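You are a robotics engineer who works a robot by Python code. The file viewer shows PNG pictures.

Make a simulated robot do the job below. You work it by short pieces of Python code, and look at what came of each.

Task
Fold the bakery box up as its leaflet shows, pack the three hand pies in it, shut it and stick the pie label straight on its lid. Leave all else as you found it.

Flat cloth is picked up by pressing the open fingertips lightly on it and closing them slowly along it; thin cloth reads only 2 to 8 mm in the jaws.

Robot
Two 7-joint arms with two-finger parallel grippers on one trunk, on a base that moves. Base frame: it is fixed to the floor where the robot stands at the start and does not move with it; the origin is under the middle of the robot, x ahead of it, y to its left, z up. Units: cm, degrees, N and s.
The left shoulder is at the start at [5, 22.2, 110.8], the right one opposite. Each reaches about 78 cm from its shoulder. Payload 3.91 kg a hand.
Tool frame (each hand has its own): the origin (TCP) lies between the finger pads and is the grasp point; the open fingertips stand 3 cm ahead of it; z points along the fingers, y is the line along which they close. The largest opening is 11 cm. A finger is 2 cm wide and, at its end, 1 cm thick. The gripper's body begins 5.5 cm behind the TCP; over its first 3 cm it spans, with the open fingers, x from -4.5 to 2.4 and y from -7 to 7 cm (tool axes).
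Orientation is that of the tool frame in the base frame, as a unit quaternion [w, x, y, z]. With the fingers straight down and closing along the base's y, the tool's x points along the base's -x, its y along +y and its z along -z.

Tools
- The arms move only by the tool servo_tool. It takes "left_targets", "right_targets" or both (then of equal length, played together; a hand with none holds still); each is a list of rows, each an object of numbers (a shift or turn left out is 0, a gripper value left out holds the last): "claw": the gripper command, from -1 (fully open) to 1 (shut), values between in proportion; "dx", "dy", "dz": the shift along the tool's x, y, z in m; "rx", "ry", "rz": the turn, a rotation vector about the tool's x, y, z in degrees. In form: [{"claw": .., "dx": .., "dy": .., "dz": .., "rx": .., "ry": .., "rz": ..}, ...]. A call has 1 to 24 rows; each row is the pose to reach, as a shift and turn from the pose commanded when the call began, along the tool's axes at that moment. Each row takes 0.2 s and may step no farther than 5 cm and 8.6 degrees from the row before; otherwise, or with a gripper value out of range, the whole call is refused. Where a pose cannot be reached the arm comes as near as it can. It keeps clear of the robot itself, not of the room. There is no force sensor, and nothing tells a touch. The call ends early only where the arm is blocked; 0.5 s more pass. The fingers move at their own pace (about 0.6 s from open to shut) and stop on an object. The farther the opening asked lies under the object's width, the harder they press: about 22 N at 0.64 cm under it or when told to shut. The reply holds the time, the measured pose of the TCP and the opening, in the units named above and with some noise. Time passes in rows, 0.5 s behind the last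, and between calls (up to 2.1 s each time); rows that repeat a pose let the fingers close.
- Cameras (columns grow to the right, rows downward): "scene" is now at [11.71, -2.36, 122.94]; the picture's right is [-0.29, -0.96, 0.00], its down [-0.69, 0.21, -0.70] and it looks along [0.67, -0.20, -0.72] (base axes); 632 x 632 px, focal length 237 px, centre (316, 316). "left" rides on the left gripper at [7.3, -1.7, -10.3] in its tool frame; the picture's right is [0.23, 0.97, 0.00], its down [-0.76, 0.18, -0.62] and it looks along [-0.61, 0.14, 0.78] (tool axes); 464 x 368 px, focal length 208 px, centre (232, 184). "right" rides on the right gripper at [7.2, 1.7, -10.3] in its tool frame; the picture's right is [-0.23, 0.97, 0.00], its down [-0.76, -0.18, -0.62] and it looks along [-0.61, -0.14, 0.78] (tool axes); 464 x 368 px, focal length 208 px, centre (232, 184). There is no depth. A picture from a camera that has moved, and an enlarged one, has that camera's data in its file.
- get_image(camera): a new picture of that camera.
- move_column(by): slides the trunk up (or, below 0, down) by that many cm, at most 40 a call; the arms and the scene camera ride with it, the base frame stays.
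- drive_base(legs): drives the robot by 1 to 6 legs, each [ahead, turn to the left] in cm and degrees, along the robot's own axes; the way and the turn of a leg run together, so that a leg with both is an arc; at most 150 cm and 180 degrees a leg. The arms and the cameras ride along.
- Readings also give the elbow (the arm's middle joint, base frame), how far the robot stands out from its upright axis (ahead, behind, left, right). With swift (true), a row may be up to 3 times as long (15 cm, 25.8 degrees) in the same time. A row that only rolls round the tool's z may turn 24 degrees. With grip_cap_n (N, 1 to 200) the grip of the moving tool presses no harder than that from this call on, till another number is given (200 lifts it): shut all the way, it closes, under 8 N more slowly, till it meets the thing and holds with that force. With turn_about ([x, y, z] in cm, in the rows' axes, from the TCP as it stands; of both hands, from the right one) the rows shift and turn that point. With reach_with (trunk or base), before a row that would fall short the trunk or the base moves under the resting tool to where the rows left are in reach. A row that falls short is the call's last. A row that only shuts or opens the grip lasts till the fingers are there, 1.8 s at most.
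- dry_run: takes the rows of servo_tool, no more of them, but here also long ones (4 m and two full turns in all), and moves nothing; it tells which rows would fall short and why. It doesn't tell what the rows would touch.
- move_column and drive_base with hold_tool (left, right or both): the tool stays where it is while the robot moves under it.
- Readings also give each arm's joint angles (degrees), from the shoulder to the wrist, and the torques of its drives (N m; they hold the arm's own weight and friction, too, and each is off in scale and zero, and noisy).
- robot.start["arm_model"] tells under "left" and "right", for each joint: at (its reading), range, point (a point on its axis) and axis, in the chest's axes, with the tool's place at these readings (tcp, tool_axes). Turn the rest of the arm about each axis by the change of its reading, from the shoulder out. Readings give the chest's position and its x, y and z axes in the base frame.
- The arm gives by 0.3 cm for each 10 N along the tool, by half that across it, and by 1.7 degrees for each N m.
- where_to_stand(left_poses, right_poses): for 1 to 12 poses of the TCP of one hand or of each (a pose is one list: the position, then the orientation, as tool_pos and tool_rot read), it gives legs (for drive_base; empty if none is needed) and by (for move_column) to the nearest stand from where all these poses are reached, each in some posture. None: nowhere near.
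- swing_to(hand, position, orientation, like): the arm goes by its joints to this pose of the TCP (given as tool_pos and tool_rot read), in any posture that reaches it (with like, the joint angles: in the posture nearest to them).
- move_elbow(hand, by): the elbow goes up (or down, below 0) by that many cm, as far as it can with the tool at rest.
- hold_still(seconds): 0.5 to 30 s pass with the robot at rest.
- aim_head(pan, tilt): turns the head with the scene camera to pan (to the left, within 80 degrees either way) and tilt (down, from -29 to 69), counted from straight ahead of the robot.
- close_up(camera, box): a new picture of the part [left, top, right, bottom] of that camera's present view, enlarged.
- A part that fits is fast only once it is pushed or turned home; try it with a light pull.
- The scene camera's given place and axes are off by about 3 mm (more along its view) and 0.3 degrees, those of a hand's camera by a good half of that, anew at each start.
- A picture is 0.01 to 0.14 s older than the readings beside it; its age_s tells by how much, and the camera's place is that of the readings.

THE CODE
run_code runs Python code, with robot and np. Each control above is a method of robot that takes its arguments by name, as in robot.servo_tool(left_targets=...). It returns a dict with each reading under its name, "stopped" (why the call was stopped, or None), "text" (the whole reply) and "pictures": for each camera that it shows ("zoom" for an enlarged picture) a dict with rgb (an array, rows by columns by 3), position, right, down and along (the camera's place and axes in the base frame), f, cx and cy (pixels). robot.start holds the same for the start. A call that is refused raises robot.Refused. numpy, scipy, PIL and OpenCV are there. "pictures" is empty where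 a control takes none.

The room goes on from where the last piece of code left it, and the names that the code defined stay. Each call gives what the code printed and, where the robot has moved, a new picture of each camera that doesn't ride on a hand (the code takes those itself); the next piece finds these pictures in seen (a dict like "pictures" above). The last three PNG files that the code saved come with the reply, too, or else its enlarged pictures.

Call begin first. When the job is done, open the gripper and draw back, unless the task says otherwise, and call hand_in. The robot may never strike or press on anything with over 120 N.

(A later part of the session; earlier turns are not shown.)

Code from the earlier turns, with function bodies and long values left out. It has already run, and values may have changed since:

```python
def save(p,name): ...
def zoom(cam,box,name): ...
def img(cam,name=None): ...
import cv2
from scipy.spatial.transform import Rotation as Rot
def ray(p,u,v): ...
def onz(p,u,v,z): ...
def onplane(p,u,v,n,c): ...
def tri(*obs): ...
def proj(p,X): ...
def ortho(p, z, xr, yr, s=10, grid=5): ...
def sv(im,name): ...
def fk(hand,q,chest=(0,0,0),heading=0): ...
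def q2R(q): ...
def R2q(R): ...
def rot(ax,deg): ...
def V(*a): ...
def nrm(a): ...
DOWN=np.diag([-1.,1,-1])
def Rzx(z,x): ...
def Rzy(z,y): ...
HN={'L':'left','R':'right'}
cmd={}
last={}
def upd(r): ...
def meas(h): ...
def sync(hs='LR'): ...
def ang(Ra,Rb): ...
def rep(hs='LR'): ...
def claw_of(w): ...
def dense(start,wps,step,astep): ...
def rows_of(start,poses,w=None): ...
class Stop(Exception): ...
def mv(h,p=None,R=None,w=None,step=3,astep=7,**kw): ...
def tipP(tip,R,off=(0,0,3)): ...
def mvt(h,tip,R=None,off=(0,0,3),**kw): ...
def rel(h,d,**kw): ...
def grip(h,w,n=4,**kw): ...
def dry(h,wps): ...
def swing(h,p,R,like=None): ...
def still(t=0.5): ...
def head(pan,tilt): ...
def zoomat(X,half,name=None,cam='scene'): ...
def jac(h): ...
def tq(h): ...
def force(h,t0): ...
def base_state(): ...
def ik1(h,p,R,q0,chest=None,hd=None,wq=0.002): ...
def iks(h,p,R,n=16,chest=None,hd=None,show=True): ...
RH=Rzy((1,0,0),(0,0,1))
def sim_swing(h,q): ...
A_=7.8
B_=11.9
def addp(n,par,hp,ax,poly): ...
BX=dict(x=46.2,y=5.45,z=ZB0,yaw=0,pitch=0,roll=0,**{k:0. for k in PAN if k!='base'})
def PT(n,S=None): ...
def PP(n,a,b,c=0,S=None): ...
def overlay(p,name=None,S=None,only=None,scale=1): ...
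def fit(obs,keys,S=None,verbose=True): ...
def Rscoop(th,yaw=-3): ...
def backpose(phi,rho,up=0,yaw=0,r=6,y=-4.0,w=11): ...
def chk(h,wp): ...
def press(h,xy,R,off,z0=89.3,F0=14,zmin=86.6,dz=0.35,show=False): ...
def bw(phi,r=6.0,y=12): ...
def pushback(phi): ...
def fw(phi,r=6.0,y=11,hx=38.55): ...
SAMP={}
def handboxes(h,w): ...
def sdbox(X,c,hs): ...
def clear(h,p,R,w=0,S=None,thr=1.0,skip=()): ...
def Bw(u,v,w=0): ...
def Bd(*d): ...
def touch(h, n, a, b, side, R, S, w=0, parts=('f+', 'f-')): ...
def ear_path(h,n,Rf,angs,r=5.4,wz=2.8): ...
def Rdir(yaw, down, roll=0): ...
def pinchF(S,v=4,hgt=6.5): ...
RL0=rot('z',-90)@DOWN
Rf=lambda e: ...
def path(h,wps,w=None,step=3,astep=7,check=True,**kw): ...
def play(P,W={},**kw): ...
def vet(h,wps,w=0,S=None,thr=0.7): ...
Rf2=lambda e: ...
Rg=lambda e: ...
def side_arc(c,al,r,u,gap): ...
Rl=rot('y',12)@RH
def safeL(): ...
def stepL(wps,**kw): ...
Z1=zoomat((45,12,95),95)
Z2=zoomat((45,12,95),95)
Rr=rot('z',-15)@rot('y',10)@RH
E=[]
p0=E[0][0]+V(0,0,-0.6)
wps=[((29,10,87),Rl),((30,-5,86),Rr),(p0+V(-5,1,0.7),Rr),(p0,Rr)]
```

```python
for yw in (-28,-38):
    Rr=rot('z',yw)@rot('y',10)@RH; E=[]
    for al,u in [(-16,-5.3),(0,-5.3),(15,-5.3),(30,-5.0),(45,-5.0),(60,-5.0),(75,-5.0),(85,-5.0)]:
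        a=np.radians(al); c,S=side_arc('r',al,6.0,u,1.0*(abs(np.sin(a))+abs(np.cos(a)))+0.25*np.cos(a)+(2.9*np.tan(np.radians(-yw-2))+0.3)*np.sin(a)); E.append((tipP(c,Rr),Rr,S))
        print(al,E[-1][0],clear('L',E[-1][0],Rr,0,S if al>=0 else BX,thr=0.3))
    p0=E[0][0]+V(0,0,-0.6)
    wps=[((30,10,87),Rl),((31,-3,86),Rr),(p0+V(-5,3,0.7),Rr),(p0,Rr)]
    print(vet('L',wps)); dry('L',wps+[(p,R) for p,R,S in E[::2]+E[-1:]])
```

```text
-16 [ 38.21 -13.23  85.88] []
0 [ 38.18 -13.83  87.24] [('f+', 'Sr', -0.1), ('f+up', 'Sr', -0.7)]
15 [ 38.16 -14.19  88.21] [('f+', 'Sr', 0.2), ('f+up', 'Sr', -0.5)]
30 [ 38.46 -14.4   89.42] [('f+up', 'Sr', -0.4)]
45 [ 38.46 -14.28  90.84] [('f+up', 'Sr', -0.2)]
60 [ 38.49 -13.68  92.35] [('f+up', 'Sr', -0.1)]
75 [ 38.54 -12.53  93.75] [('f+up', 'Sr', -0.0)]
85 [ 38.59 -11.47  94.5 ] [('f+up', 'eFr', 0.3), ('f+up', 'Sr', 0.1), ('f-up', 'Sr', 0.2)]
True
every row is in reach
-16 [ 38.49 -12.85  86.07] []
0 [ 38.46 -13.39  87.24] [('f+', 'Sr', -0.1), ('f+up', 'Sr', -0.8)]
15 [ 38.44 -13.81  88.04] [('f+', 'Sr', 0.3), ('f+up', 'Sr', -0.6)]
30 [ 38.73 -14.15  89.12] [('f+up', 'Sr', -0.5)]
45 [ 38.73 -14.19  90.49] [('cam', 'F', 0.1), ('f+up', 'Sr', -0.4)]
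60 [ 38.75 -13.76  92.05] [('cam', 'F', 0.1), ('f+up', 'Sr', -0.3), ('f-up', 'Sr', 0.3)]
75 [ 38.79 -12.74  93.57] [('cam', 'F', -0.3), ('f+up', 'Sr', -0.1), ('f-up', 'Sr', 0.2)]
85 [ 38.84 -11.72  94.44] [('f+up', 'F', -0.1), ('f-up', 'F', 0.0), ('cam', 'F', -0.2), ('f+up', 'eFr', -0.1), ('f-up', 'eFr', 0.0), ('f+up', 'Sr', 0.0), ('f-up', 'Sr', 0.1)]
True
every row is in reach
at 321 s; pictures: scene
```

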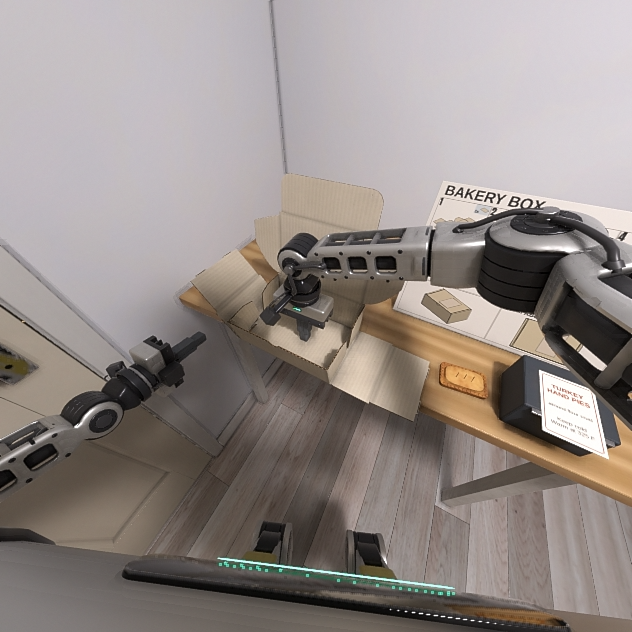

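```python
yw=-27; Rr=rot('z',yw)@rot('y',10)@RH; E=[]
for al,u in [(-16,-5.3),(0,-5.3),(15,-5.3),(30,-5.0),(45,-5.0),(60,-5.0),(75,-5.0),(85,-5.0)]:
    a=np.radians(al); c,S=side_arc('r',al,6.0,u,1.0*(abs(np.sin(a))+abs(np.cos(a)))+0.25*np.cos(a)+(2.9*np.tan(np.radians(-yw-2))+0.3)*np.sin(a)); E.append((tipP(c,Rr),Rr,S))
p0=E[0][0]+V(0,0,-0.6)
path('L',[((30,10,87),Rl),((31,-3,86),Rr),(p0+V(-5,3,0.7),Rr),(p0,Rr)]); rep('L')
path('L',[(p,R) for p,R,S in E[1:]],step=1); rep()
Z1=zoomat((45,-8,95),95); overlay(Z1,'z1.png',E[-1][2])
path('L',[(p,R) for p,R,S in E[6:2:-1]],step=1.5); rel('L',(-5,1.5,0)); rep('L')
Z2=zoomat((45,-4,95),130); overlay(Z2,'z2.png',dict(BX,Sr=45));
```

```text
L tcp [ 38.24 -13.14  85.23] err [ 0.06  0.13 -0.04] ang 0.3 w 0.02 elb [-4.22, 7.12, 93.0] q [-12, 19, -44, 106, 28, -4, -114]
L tcp [ 38.53 -11.39  94.52] err [-0.04  0.06  0.02] ang 0.3 w 0.02 elb [-2.94, 11.83, 94.6] q [-6, 26, -46, 124, 1, -21, -77]
R tcp [46.42  1.05 91.33] err [-0.08  0.05  0.98] ang 0.3 w 0.0 elb [45.5, -26.73, 118.43] q [85, -2, -106, 68, -89, 73, -88]
L tcp [ 33.5  -12.8   89.45] err [0.07 0.13 0.  ] ang 0.2 w 0.02 elb [-6.15, 13.43, 96.05] q [-11, 32, -55, 120, -48, -14, -32]
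at 333 s; pictures: scene, z1.png, z2.png
```

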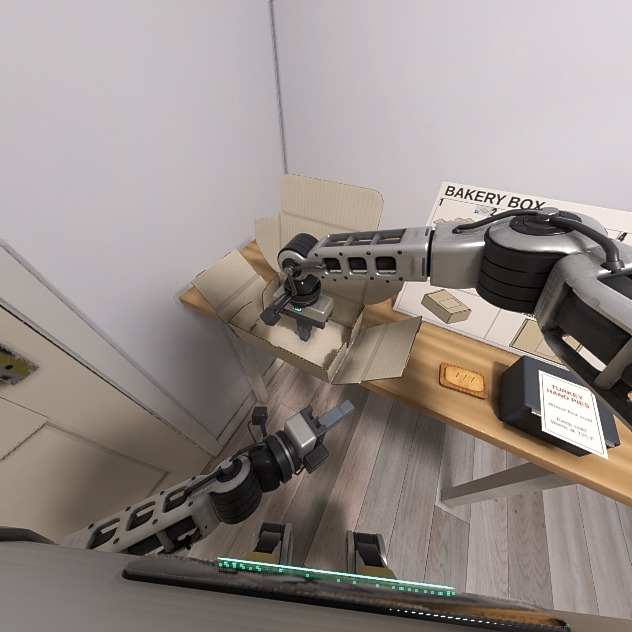

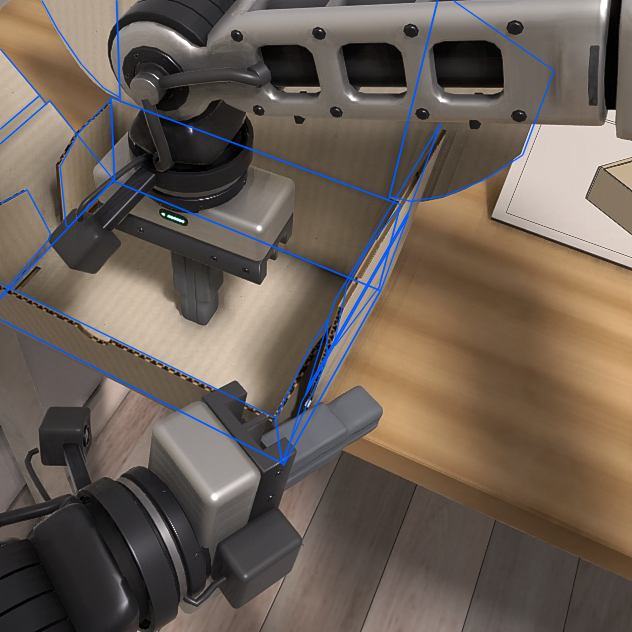

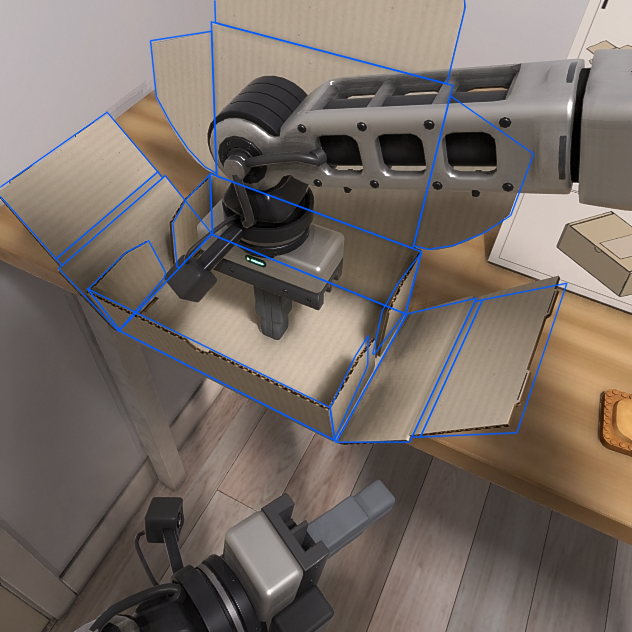

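```python
BX['Sr']=48
def roll_pose(h,c,st,psi,r,W=None,u=0.0,back=0.0):
    s=1 if c=='l' else -1; S=dict(BX); S['S'+c],S['P'+c],S['I'+c]=st
    R=PT('base')[0]@rot('x',-s*psi)@DOWN
    Rn,t=PT('I'+c,S); X=SAMP['I'+c]@Rn.T+t; nv=-Rn[:,2]
    P=Rn@V(u,s*(20.9+r),-0.3)+t
    fb=[(V(0,-s*.5,1.85),V(1,.5,1.15)),(V(0,-s*.7,-2.4),V(1,.7,3.1))]   # inner finger, relative to its pad plane
    def pos(k): return P+nv*k-R@V(0,-s*0.5,3)
    k=4.0
    while k>-1:
        Xl=(X-pos(k))@R
        if min(sdbox(Xl,cc,hs).min() for cc,hs in fb)<0.17: break
        k-=0.03
    o=pos(k)   # point of the inner pad plane at TCP level
    if W is None:
        Rw,tw=PT('S'+c,S); nw=-Rw[:,2]; Pw=Rw@V(0,s*16,-0.3)+tw
        W=(back-((o+R[:,2]*3)-Pw)@nw)/(s*R[:,1]@nw)
    return o+R[:,1]*s*W/2,R,float(W),S
def roll_plan(h,c,psi0):
    W0=6.9
    L=[((42,0,0),psi0,5.6,W0),((50,0,0),psi0,5.6,W0),((58,2,2),psi0,5.6,W0),((66,5,5),psi0,5.6,W0),((73,9,8),psi0+2,5.6,W0),((79,13,12),psi0+4,5.6,W0),((84,18,16),16,5.6,W0),((88,25,22),18,5.6,W0),((90,35,30),20,5.6,W0),((90,45,33),20,5.6,W0),((90,55,35),20,5.5,W0),
       ((90,65,38),20,5.4,None),((90,75,40),18,5.3,None),((90,82,46),15,5.2,None),((90,88,52),12,5.1,None),((90,90,62),8,5.0,None),((90,90,73),4,5.0,None),((90,90,82),0,5.0,None),((90,90,90),0,5.0,None)]
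    return [roll_pose(h,c,*a) for a in L]
PL=roll_plan('L','l',8)
for p,R,W,S in PL: print((S['Sl'],S['Pl'],S['Il']),p,'W %.2f'%W,[a for a in clear('L',p,R,W,S,thr=0.6) if not(a[0][0]=='f' and a[1] in('Il','Sl','Pl'))])
```

```text
(42, 0, 0) [48.23 31.71 97.98] W 6.90 [('f+up', 'WALL', 2.0), ('body', 'WALL', 0.4), ('block', 'WALL', 2.0), ('wrist', 'WALL', 0.4)]
(50, 0, 0) [ 48.15  30.11 100.11] W 6.90 [('body', 'WALL', 2.0), ('wrist', 'WALL', 2.0)]
(58, 2, 2) [ 48.05  27.82 102.32] W 6.90 []
(66, 5, 5) [ 47.92  24.96 104.03] W 6.90 []
(73, 9, 8) [ 47.79  21.99 104.77] W 6.90 []
(79, 13, 12) [ 47.67  19.51 104.8 ] W 6.90 []
(84, 18, 16) [ 47.57  17.35 104.13] W 6.90 []
(88, 25, 22) [ 47.48  15.25 103.03] W 6.90 []
(90, 35, 30) [ 47.41  13.65 101.24] W 6.90 []
(90, 45, 33) [47.38 13.08 99.97] W 6.90 []
(90, 55, 35) [47.37 12.9  98.83] W 6.90 []
(90, 65, 38) [47.36 12.67 97.7 ] W 6.32 []
(90, 75, 40) [47.36 12.71 96.79] W 5.96 []
(90, 82, 46) [47.37 12.83 96.01] W 5.32 []
(90, 88, 52) [47.38 13.02 95.42] W 4.55 []
(90, 90, 62) [47.39 13.22 95.06] W 3.66 []
(90, 90, 73) [47.4  13.42 94.78] W 2.83 []
(90, 90, 82) [47.4  13.58 94.63] W 2.08 []
(90, 90, 90) [47.42 13.92 94.47] W 1.39 [('f-', 'eFl', 0.5), ('f-up', 'eFl', 0.6), ('f-', 'eBl', 0.2), ('f-up', 'eBl', 0.3)]
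at 333 s; pictures: none, as the robot has not moved
```

```python
path('L',[((30,-3,89),Rr),((31,11,94),Rl),((33,12,102),Rl)]); rep('L')
mvt('R',(46.5,1,90),DOWN,step=1.5); tR=press('R',(46.6,-3.2),DOWN,(0,0,3),F0=12); rep('R')
wps=[((39,11,105),rot('y',25)@RH),((42,10,106),rot('y',50)@RH)]
if vet('L',wps): stepL(wps)
rep('L')
```

```text
L tcp [ 33.09  12.02 102.12] err [0.09 0.02 0.12] ang 0.1 w 0.02 elb [-11.97, 23.41, 108.78] q [-31, 62, -7, 143, -24, -27, -18]
press z 87.70 err [0.08 0.14 0.55] F [  0.74   3.05 -12.54]
R tcp [46.68 -3.06 91.25] err [0.08 0.14 0.55] ang 0.4 w 0.0 elb [47.58, -30.84, 119.21] q [86, 7, -107, 80, -91, 72, -84]
[ 39  11 105] elb [-1.54, 27.64, 108.33]
L tcp [ 39.06  11.09 105.15] err [0.06 0.09 0.15] ang 0.3 w 0.02 elb [-1.54, 27.64, 108.33] q [16, 63, -32, 142, 17, -52, -40]
Traceback (most recent call last):
  File "code85", line 4, in <module>
    if vet('L',wps): stepL(wps)
                     ~~~~~^^^^^
  File "code78", line 6, in stepL
    path('L',[w_],**kw); print(np.round(w_[0],1),'elb',last['left_elbow']); safeL()
                                                                            ~~~~~^^
  File "code78", line 3, in safeL
    if e[1]>30.5 or (e[1]>26 and e[2]<112): rep('L'); raise Stop('left elbow near wall')
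                                                      ^^^^^^^^^^^^^^^^^^^^^^^^^^^^^^^^^^
Stop: left elbow near wall
at 341 s; pictures: scene
```

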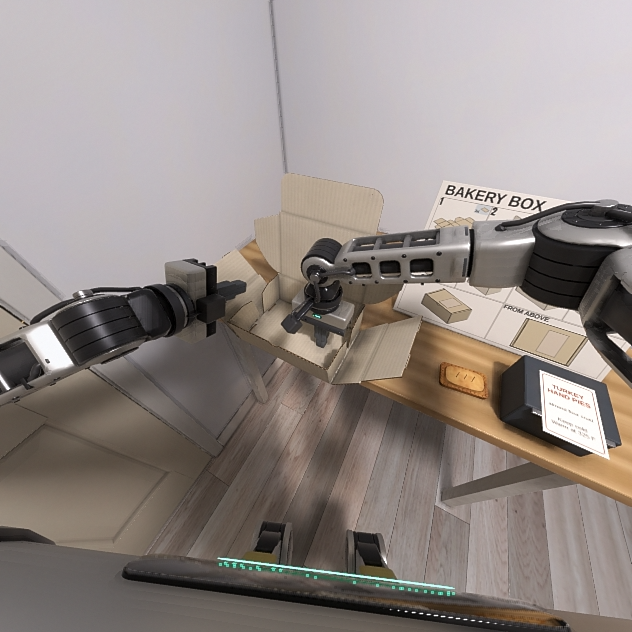

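```python
upd(robot.move_elbow(hand='left',by=7)); rep('L')
stepL([((44,10,106),rot('y',50)@RH),((45,13,106),RL0)]); rep('L')
Rd=PT('base')[0]@DOWN
mv('L',(46,17,106.5),Rd); rep('L'); safeL()
Z2=zoomat((46,14,97),110); overlay(Z2,'z1.png');overlay(img('left'),'z2.png',scale=2);
```

```text
L tcp [ 39.    11.13 105.15] err [0.   0.13 0.15] ang 0.3 w 0.02 elb [0.17, 29.97, 114.98] q [45, 73, -66, 141, 8, -49, -20]
[ 44  10 106] elb [10.81, 28.78, 115.35]
[ 45  13 106] elb [20.02, 25.32, 118.16]
L tcp [ 45.11  13.   106.19] err [0.11 0.   0.19] ang 0.1 w 0.02 elb [20.02, 25.32, 118.16] q [80, 37, -69, 91, 82, -104, -60]
L tcp [ 46.05  17.14 106.47] err [ 0.05  0.14 -0.03] ang 0.4 w 0.02 elb [19.55, 25.66, 118.96] q [81, 38, -70, 84, 82, -104, 20]
at 349 s; pictures: scene, z1.png, z2.png
```

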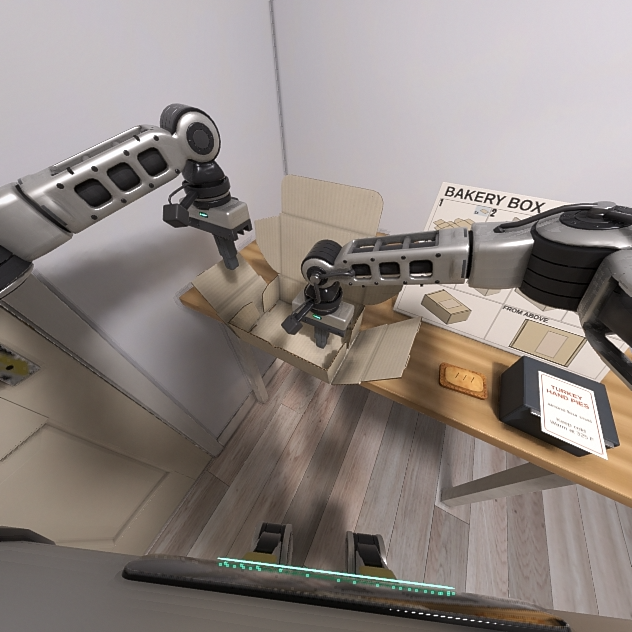

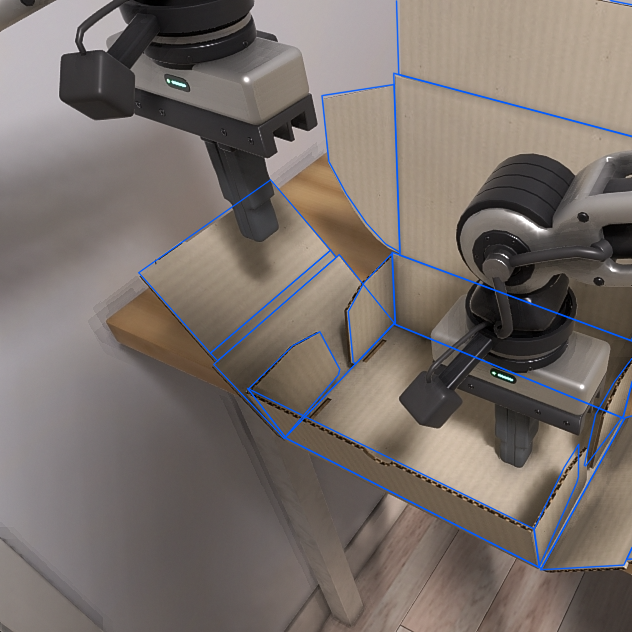

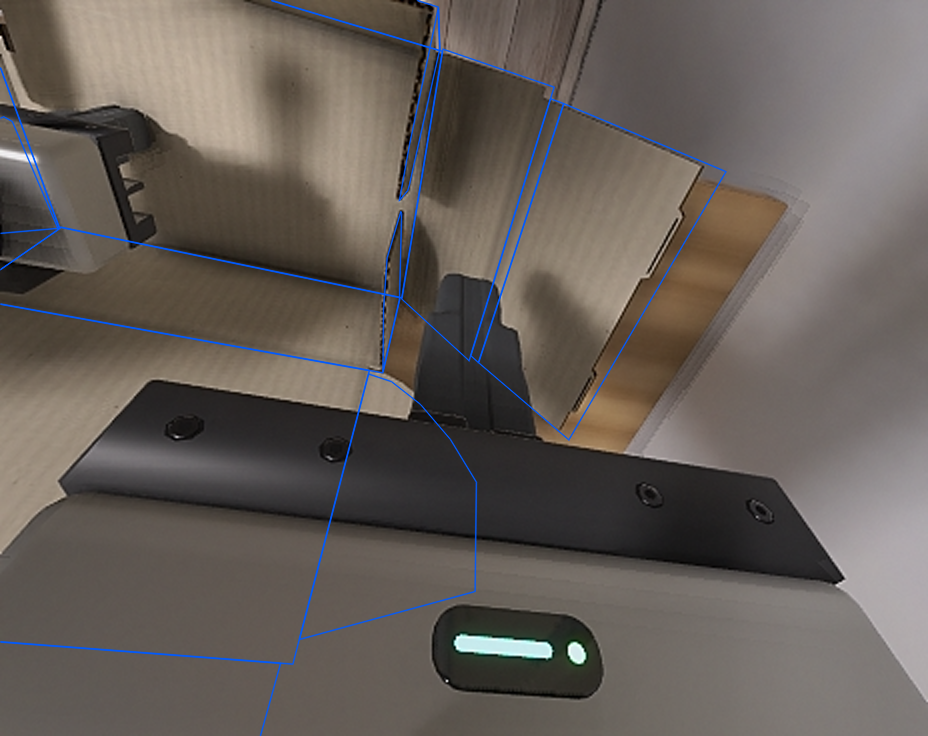

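```python
CW={'L':0,'R':0}
def playk(h,keys,step=0.8,astep=4,check=True,**kw):
    P=[];Ws=[]; p0,R0=cmd[h]; w0=CW[h]
    for k in keys:
        p1,R1,w1=k[:3]; n=max(1,int(np.ceil(max(np.linalg.norm(p1-p0)/step,ang(R0,R1)/astep))))
        if abs(w1-w0)>0.05: n=max(min(n,max(1,int(abs(w1-w0)/0.35))),int(np.ceil(ang(R0,R1)/8)),int(np.ceil(np.linalg.norm(p1-p0)/4)))
        rv=Rot.from_matrix(R0.T@R1).as_rotvec()
        for i in range(1,n+1):
            t=i/n; P.append((p0+(p1-p0)*t,R0@Rot.from_rotvec(rv*t).as_matrix())); Ws.append(w0+(w1-w0)*t)
        p0,R0,w0=p1,R1,w1
    if check:
        idx=sorted(set(np.linspace(0,len(P)-1,min(24,len(P))).round().astype(int)))
        t=robot.dry_run(**{HN[h]+'_targets':rows_of(cmd[h],[P[i] for i in idx])})['text']
        if 'every row is in reach' not in t: raise Stop('dry: '+t)
    for i in range(0,len(P),24):
        rows=rows_of(cmd[h],P[i:i+24])
        for r_,w in zip(rows,Ws[i:i+24]): r_['claw']=claw_of(w)
        r=upd(robot.servo_tool(**{HN[h]+'_targets':rows},**kw)); cmd[h]=P[i:i+24][-1]; CW[h]=Ws[i:i+24][-1]
        if r['stopped'] or 'out of reach' in r['text']:
            print('STOPPED',r['stopped']); rep(h); sync(h); raise Stop(r['stopped'])
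def roll_plan(h,c,psi0):
    W0=6.9
    L=[((45,0,0),psi0,5.6,0),((50,0,0),psi0,5.6,0),((58,2,2),psi0,5.6,0),((66,5,5),psi0+4,5.6,2.3),((73,9,8),psi0+8,5.6,4.6),((79,13,12),13,5.6,W0),((84,18,16),16,5.5,W0),((88,25,22),18,5.5,W0),((90,35,30),20,5.5,W0),((90,45,33),20,5.5,W0),((90,55,35),20,5.5,W0),
       ((90,65,38),20,5.4,None),((90,75,40),18,5.3,None),((90,82,46),15,5.2,None),((90,88,52),12,5.1,None),((90,90,62),8,5.0,None),((90,90,73),4,5.0,None),((90,90,82),0,5.0,None),((90,90,90),0,5.0,None)]
    return [roll_pose(h,c,*a) for a in L]
PL=roll_plan('L','l',3)
p0,R0=PL[0][:2]; wps=[(V(p0[0],p0[1]+0.3,106),R0),(p0+V(0,0.3,2),R0)]
print(p0,vet('L',wps,thr=0.3)); chk('L',wps+[k[:2] for k in PL[::4]])
```

```text
[48.05 27.77 99.07] True
every row is in reach
[  84.   37.  -70.   58.   80. -101.   -5.] 0.0 elb [ 20.  26. 120.] wrist [ 48.  29. 125.] cam [ 41.  27. 116.]
[ 79.  38. -71.  58.  79. -96.  -5.] 0.0 elb [ 20.  26. 118.] wrist [ 48.  29. 120.] cam [ 41.  27. 111.]
[ 77.  38. -72.  59.  79. -94.  -5.] 0.0 elb [ 19.  25. 117.] wrist [ 48.  29. 118.] cam [ 41.  27. 109.]
[  80.   38.  -67.   69.   87. -101.    6.] 0.0 elb [ 20.  26. 118.] wrist [ 48.  25. 124.] cam [ 41.  22. 115.]
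[ 72.  36. -66.  76.  92. -95.  13.] 0.0 elb [ 20.  25. 115.] wrist [ 48.  20. 119.] cam [ 40.  16. 111.]
[ 69.  35. -68.  77.  89. -90.  14.] 0.0 elb [ 19.  24. 113.] wrist [ 48.  19. 115.] cam [ 40.  15. 107.]
[ 70.  34. -74.  81.  77. -90.  20.] 0.0 elb [ 20.  24. 114.] wrist [ 47.  15. 114.] cam [ 40.  13. 105.]
at 349 s; pictures: scene
```

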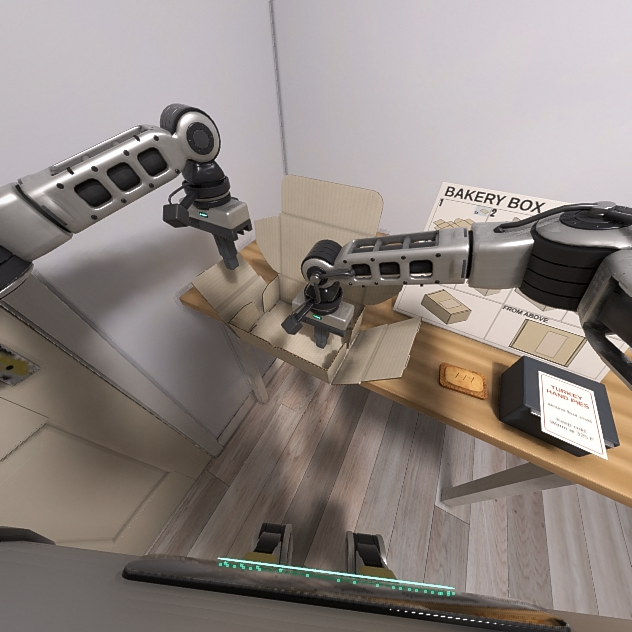

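```python
path('L',wps,step=2); safeL()
playk('L',PL[1:6]); rep('L')
Z1=zoomat((46,14,98),85); overlay(Z1,'z1.png',PL[5][3])
playk('L',PL[6:9]); rep()
Z2=zoomat((46,12,96),85); overlay(Z2,'z2.png',PL[8][3]); overlay(img('left'),'z3.png',PL[8][3],scale=2);
```

```text
L tcp [ 47.77  19.63 104.59] err [ 0.1   0.11 -0.12] ang 0.3 w 6.86 elb [19.72, 25.05, 117.66] q [80, 37, -68, 69, 89, -101, 7]
L tcp [ 47.47  13.74 101.25] err [ 0.06 -0.    0.05] ang 0.1 w 6.81 elb [19.54, 25.04, 115.05] q [74, 36, -67, 76, 94, -95, 13]
R tcp [46.69 -3.03 91.25] err [0.09 0.17 0.55] ang 0.4 w 0.0 elb [47.55, -30.55, 119.14] q [86, 7, -107, 80, -90, 72, -84]
at 357 s; pictures: scene, z1.png, z2.png, z3.png
```

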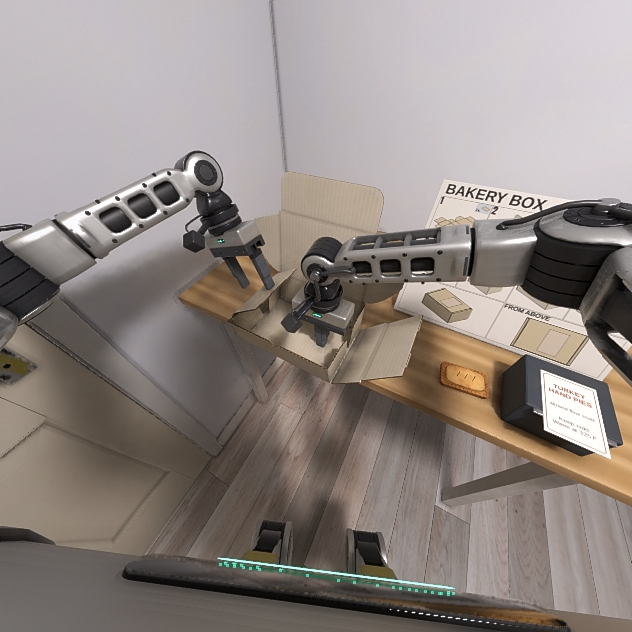

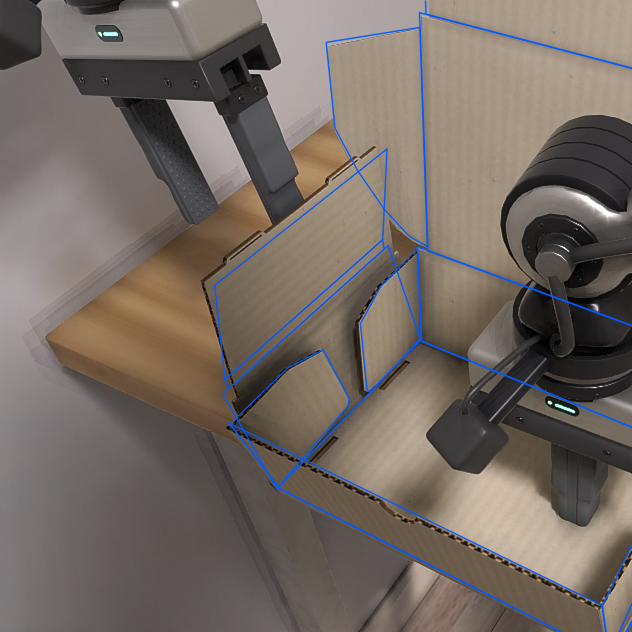

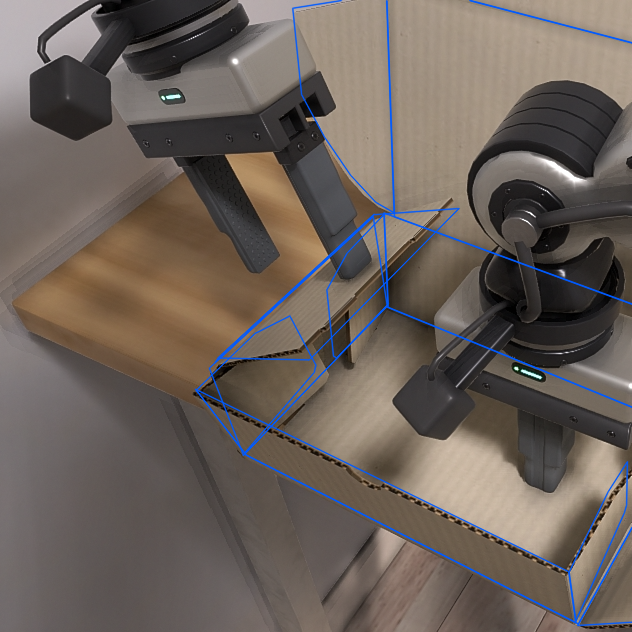

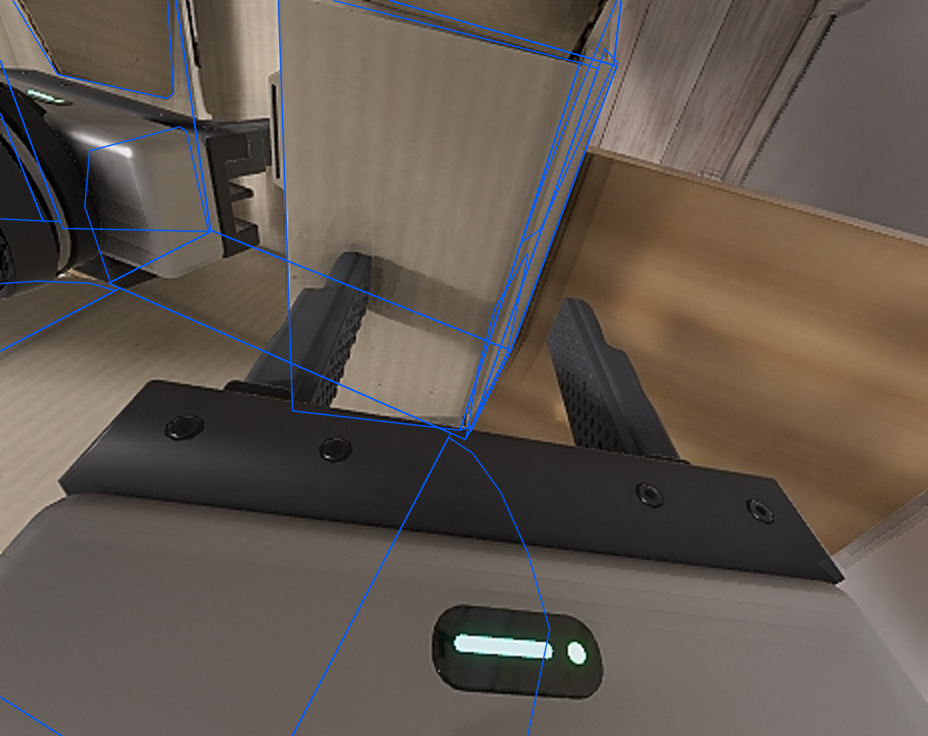

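```python
playk('L',PL[9:13],step=0.6); rep()
Z1=zoomat((46,12,94),75); overlay(Z1,'z1.png',PL[12][3])
playk('L',PL[13:16],step=0.6); rep()
Z2=zoomat((46,12,94),75); overlay(Z2,'z2.png',PL[15][3]); overlay(img('left'),'z3.png',PL[15][3],scale=2);
```

```text
L tcp [47.47 12.82 96.98] err [0.11 0.11 0.19] ang 0.6 w 5.95 elb [19.56, 24.47, 113.05] q [70, 35, -69, 76, 90, -90, 13]
R tcp [46.69 -3.03 91.25] err [0.09 0.17 0.55] ang 0.4 w 0.0 elb [47.66, -30.5, 118.75] q [86, 7, -107, 80, -90, 72, -84]
L tcp [47.52 12.92 96.16] err [ 0.13 -0.3   1.1 ] ang 1.2 w 4.09 elb [20.35, 24.11, 113.7] q [71, 34, -72, 80, 82, -90, 18]
R tcp [46.68 -3.05 91.25] err [0.08 0.15 0.55] ang 0.6 w 0.0 elb [47.66, -30.5, 118.75] q [86, 7, -107, 80, -91, 72, -84]
at 361 s; pictures: scene, z1.png, z2.png, z3.png
```

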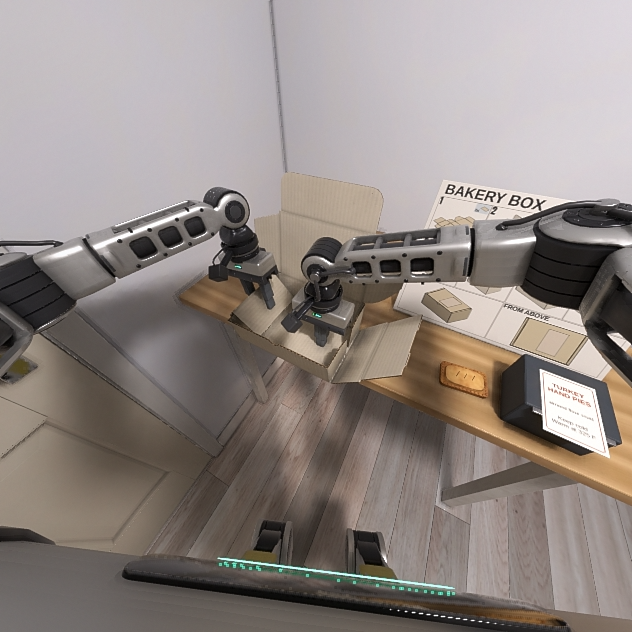

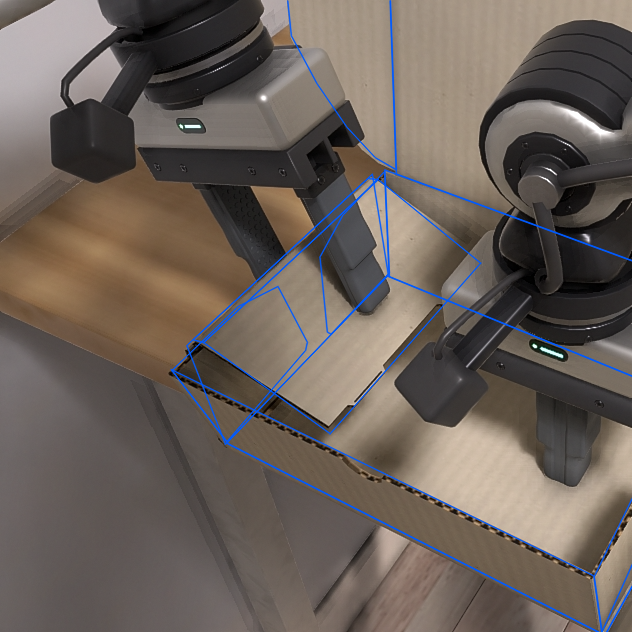

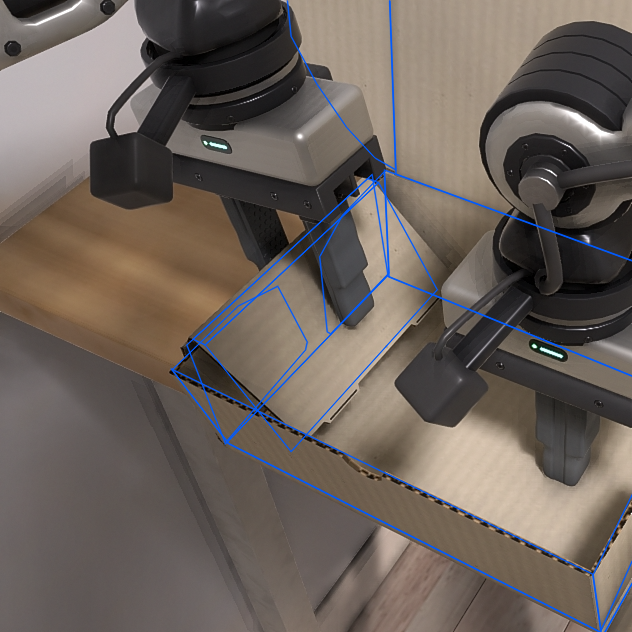

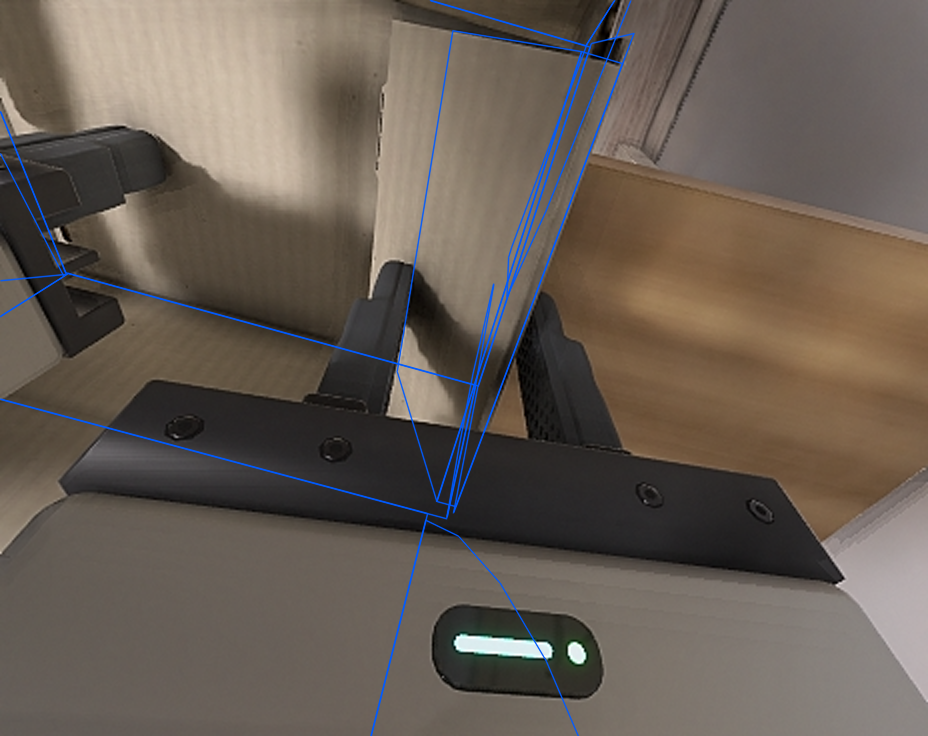

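```python
Za=zoomat((41,12,94),32,'z1.png'); Zb=zoomat((53,12,94),32,'z2.png')
zl=robot.close_up(camera='left',box=[170,0,340,135])['pictures']['zoom']; save(zl,'z3.png')
ta=tq('L'); playk('L',[PL[14],PL[13]],step=0.6); rep('L'); print(-force('L',ta))
```

```text
L tcp [47.53 12.93 96.12] err [0.16 0.1  0.11] ang 0.2 w 5.37 elb [19.84, 24.31, 113.48] q [70, 35, -70, 77, 86, -90, 15]
[  2.81   4.96 -18.01]
at 363 s; pictures: scene, z1.png, z2.png, z3.png
```

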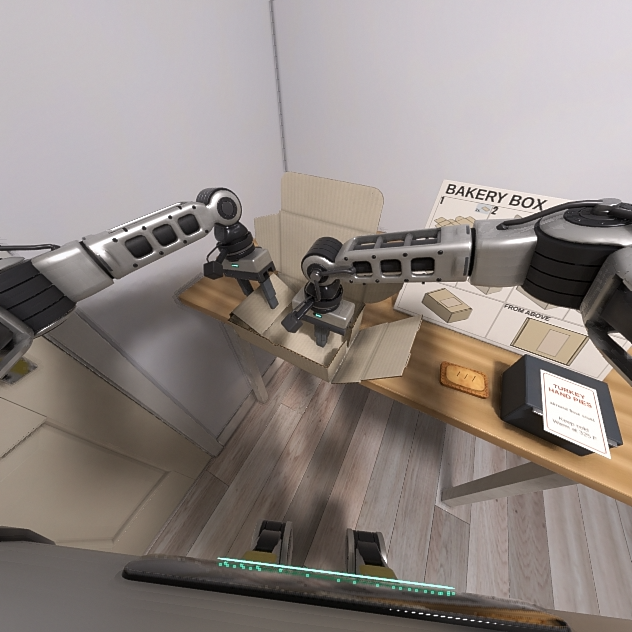

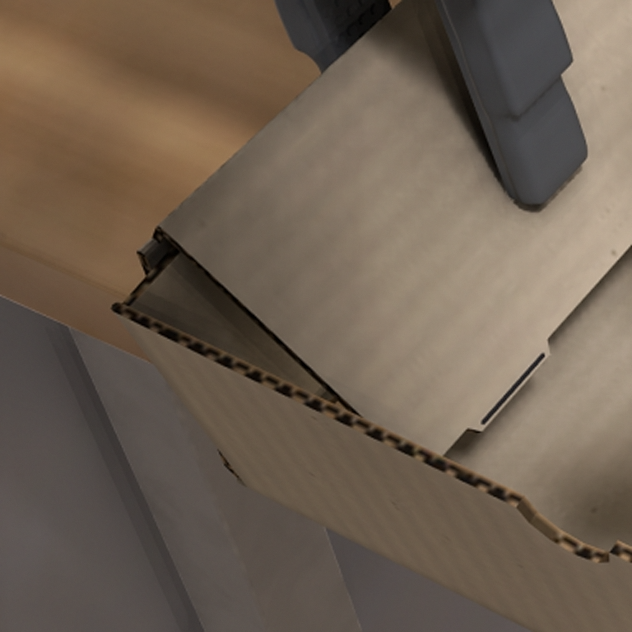

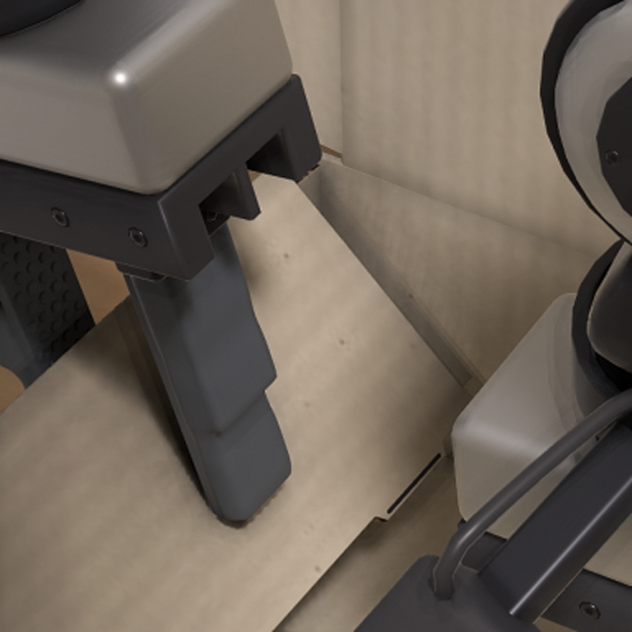

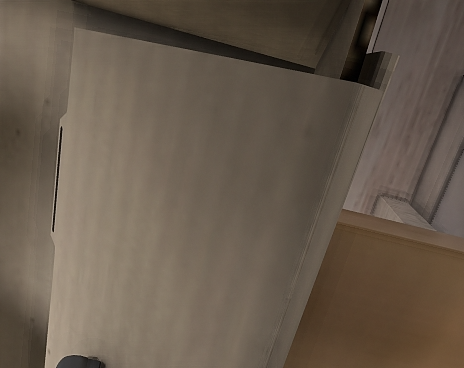

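```python
Z3=zoomat((46,12,94),75)
g=lambda z: cv2.cvtColor(np.asarray(z['rgb']).astype('uint8'),cv2.COLOR_RGB2GRAY)
im=np.stack([g(Z1),g(Z2),g(Z2)],-1); sv(cv2.resize(im[140:520,130:510],None,fx=2.4,fy=2.4,interpolation=cv2.INTER_CUBIC),'z1.png')
Zc=zoomat((41,12,94),32); 
S=PL[13][3]; overlay(Zc,'z2.png',S,only=['F','eFl','Sl','Pl','Il'])
zl=robot.close_up(camera='left',box=[270,0,340,56])['pictures']['zoom']; sv(np.hstack([zl['rgb'],overlay(zl,None,S,only=['F','eFl','Sl','Pl','Il'])]),'z3.png')
```

```text
at 363 s; pictures: z1.png, z2.png, z3.png
```

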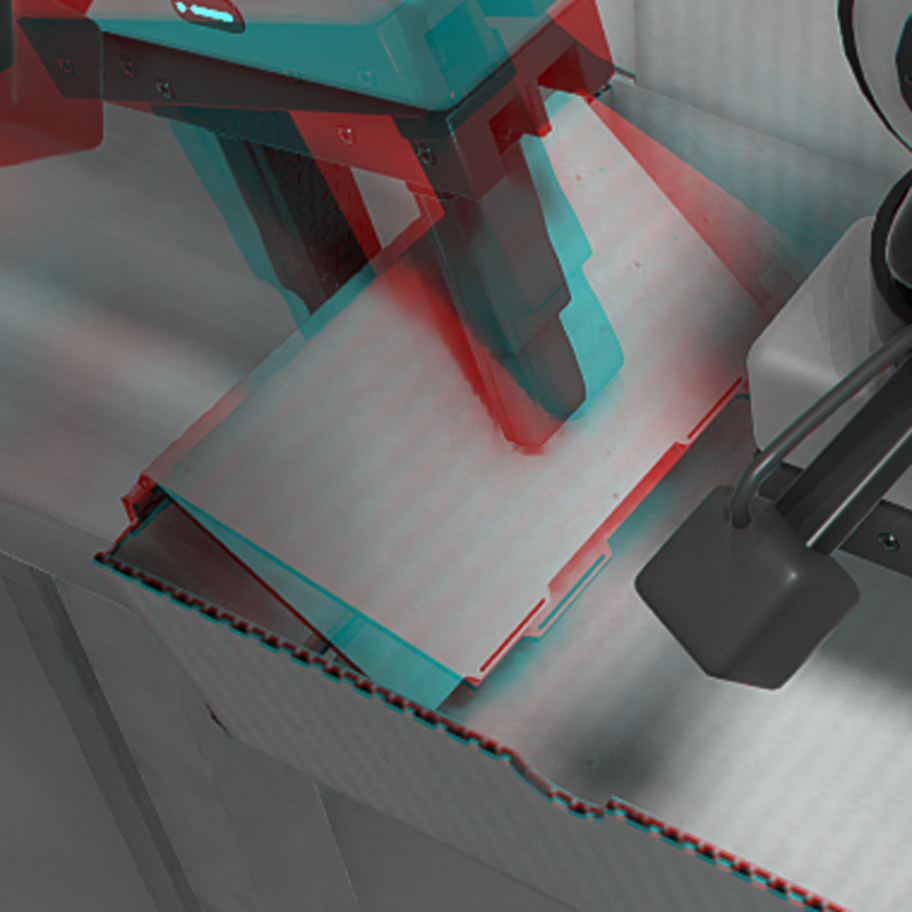

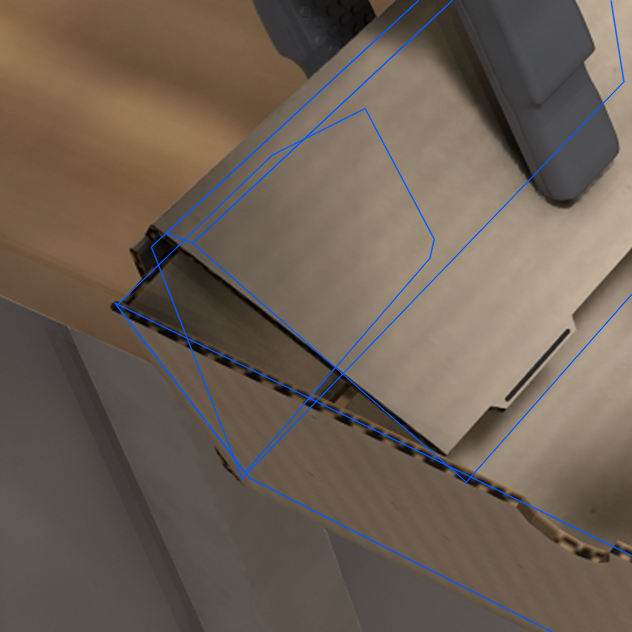

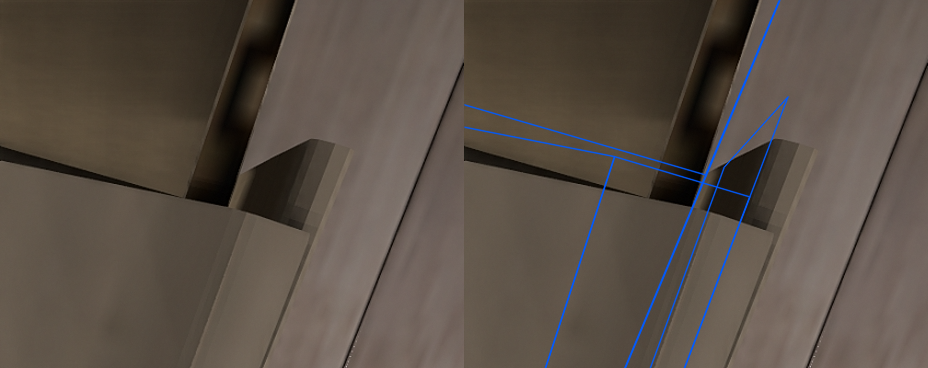

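```python
def corner(name,S=None,h='left',c='l'):
    s=1 if c=='l' else -1; p=img(h); u,v=proj(p,Bw(-7.6,s*11.6,8.2))
    b=[int(np.clip(u-42,0,464-84)),int(np.clip(v-33,0,368-67))]; b+= [b[0]+84,b[1]+67]
    z=robot.close_up(camera=h,box=b)['pictures']['zoom']
    a=np.clip(np.asarray(z['rgb']).astype(float)*(150/max(60,np.percentile(z['rgb'],80))),0,255)
    return a
K=[roll_pose('L','l',(90,72,43),8,5.3,None,back=-0.1),roll_pose('L','l',(90,70,45),0,5.3,None,back=-0.2)]
playk('L',K,step=0.6); rep('L'); a=corner('')
K2=roll_pose('L','l',(90,70,45),0,5.3,None,back=-0.55)
playk('L',[K2]); rep('L'); b=corner(''); sv(np.hstack([a,b]),'z1.png')
Zc=zoomat((42,12,94),40); overlay(Zc,'z2.png',K2[3],only=['F','eFl','Sl','Pl','Il']); img('left','z3.png');
```

```text
L tcp [47.45 11.67 97.9 ] err [ 0.13 -0.06 -0.08] ang 0.2 w 5.46 elb [21.03, 23.94, 115.48] q [74, 32, -76, 85, 76, -94, 26]
L tcp [47.46 11.7  97.87] err [ 0.15  0.14 -0.11] ang 0.1 w 5.15 elb [21.26, 23.82, 115.36] q [75, 32, -76, 85, 76, -94, 26]
at 365 s; pictures: scene, z1.png, z2.png, z3.png
```

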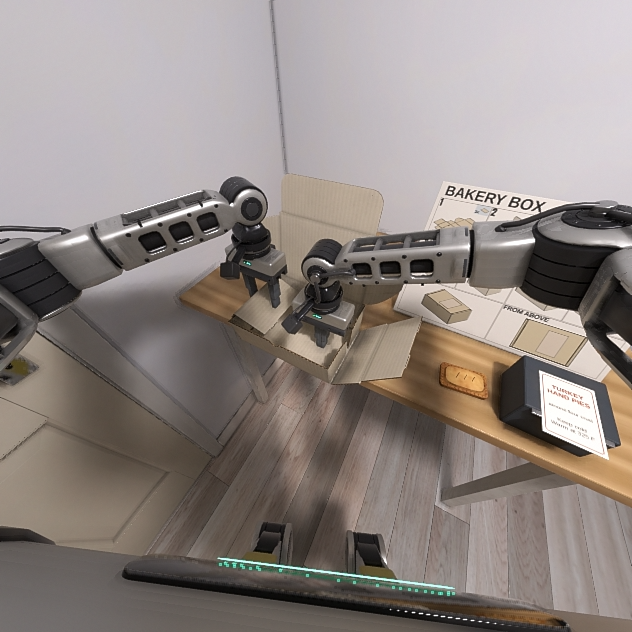

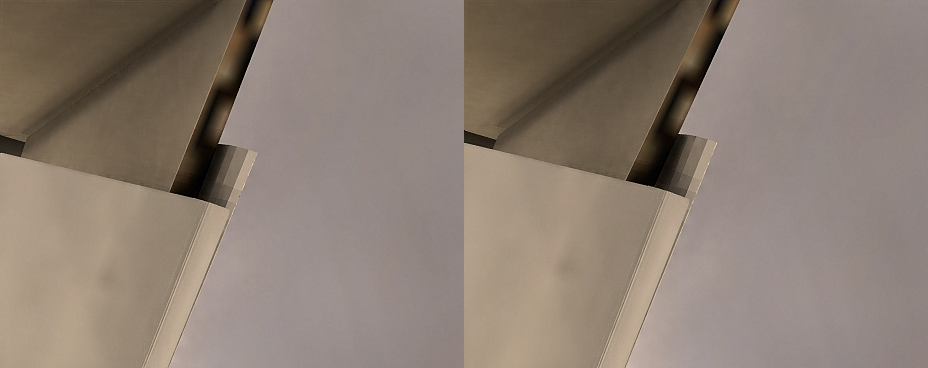

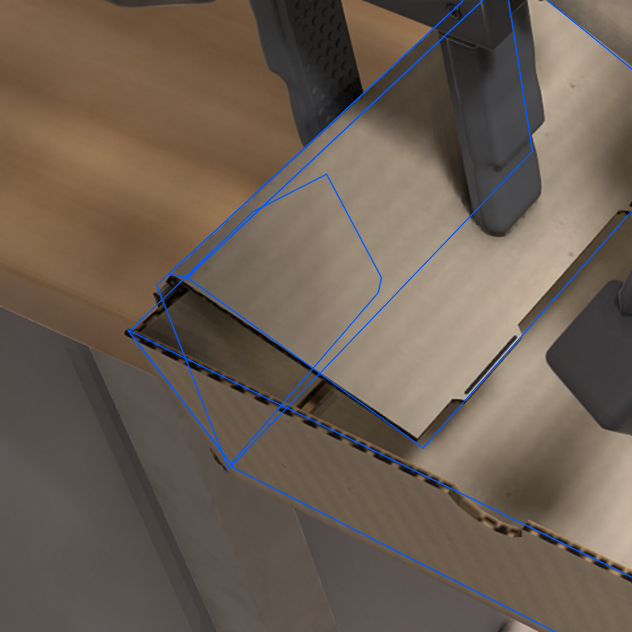

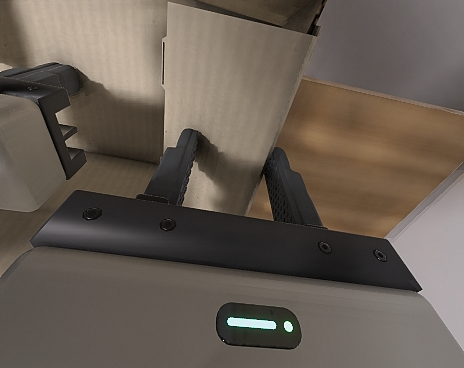

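```python
tL=tq('L'); ims=[]
for st,r in [((90,76,49),5.3),((90,82,53),5.2),((90,86,59),5.1),((90,88,67),5.0)]:
    K=roll_pose('L','l',st,0,r,None,back=-0.5); playk('L',[K],step=0.5)
    e=meas('L')[0]-cmd['L'][0]; print(st,'err',e,'W %.2f'%K[2],last['left_gripper_width'],force('L',tL)); ims.append(corner(''))
    if e[2]>0.55 or last['left_gripper_width']-K[2]>0.35: break
while len(ims)<4: ims.append(ims[0]*0)
sv(np.vstack([np.hstack(ims[:2]),np.hstack(ims[2:])]),'z1.png')
Zc=zoomat((44,12,93),50); overlay(Zc,'z2.png',K[3],only=['F','eFl','Sl','Pl','Il']);
```

```text
(90, 76, 49) err [0.08 0.09 0.37] W 4.75 4.83 [-0.65 -0.01 -8.41]
(90, 82, 53) err [0.14 0.17 0.19] W 4.22 4.35 [-0.01 -1.99 -4.65]
(90, 86, 59) err [0.06 0.01 0.24] W 3.60 3.76 [ 0.11 -1.52 -6.6 ]
(90, 88, 67) err [0.1  0.08 0.63] W 2.87 3.24 [  0.52   0.05 -11.92]
at 368 s; pictures: scene, z1.png, z2.png
```

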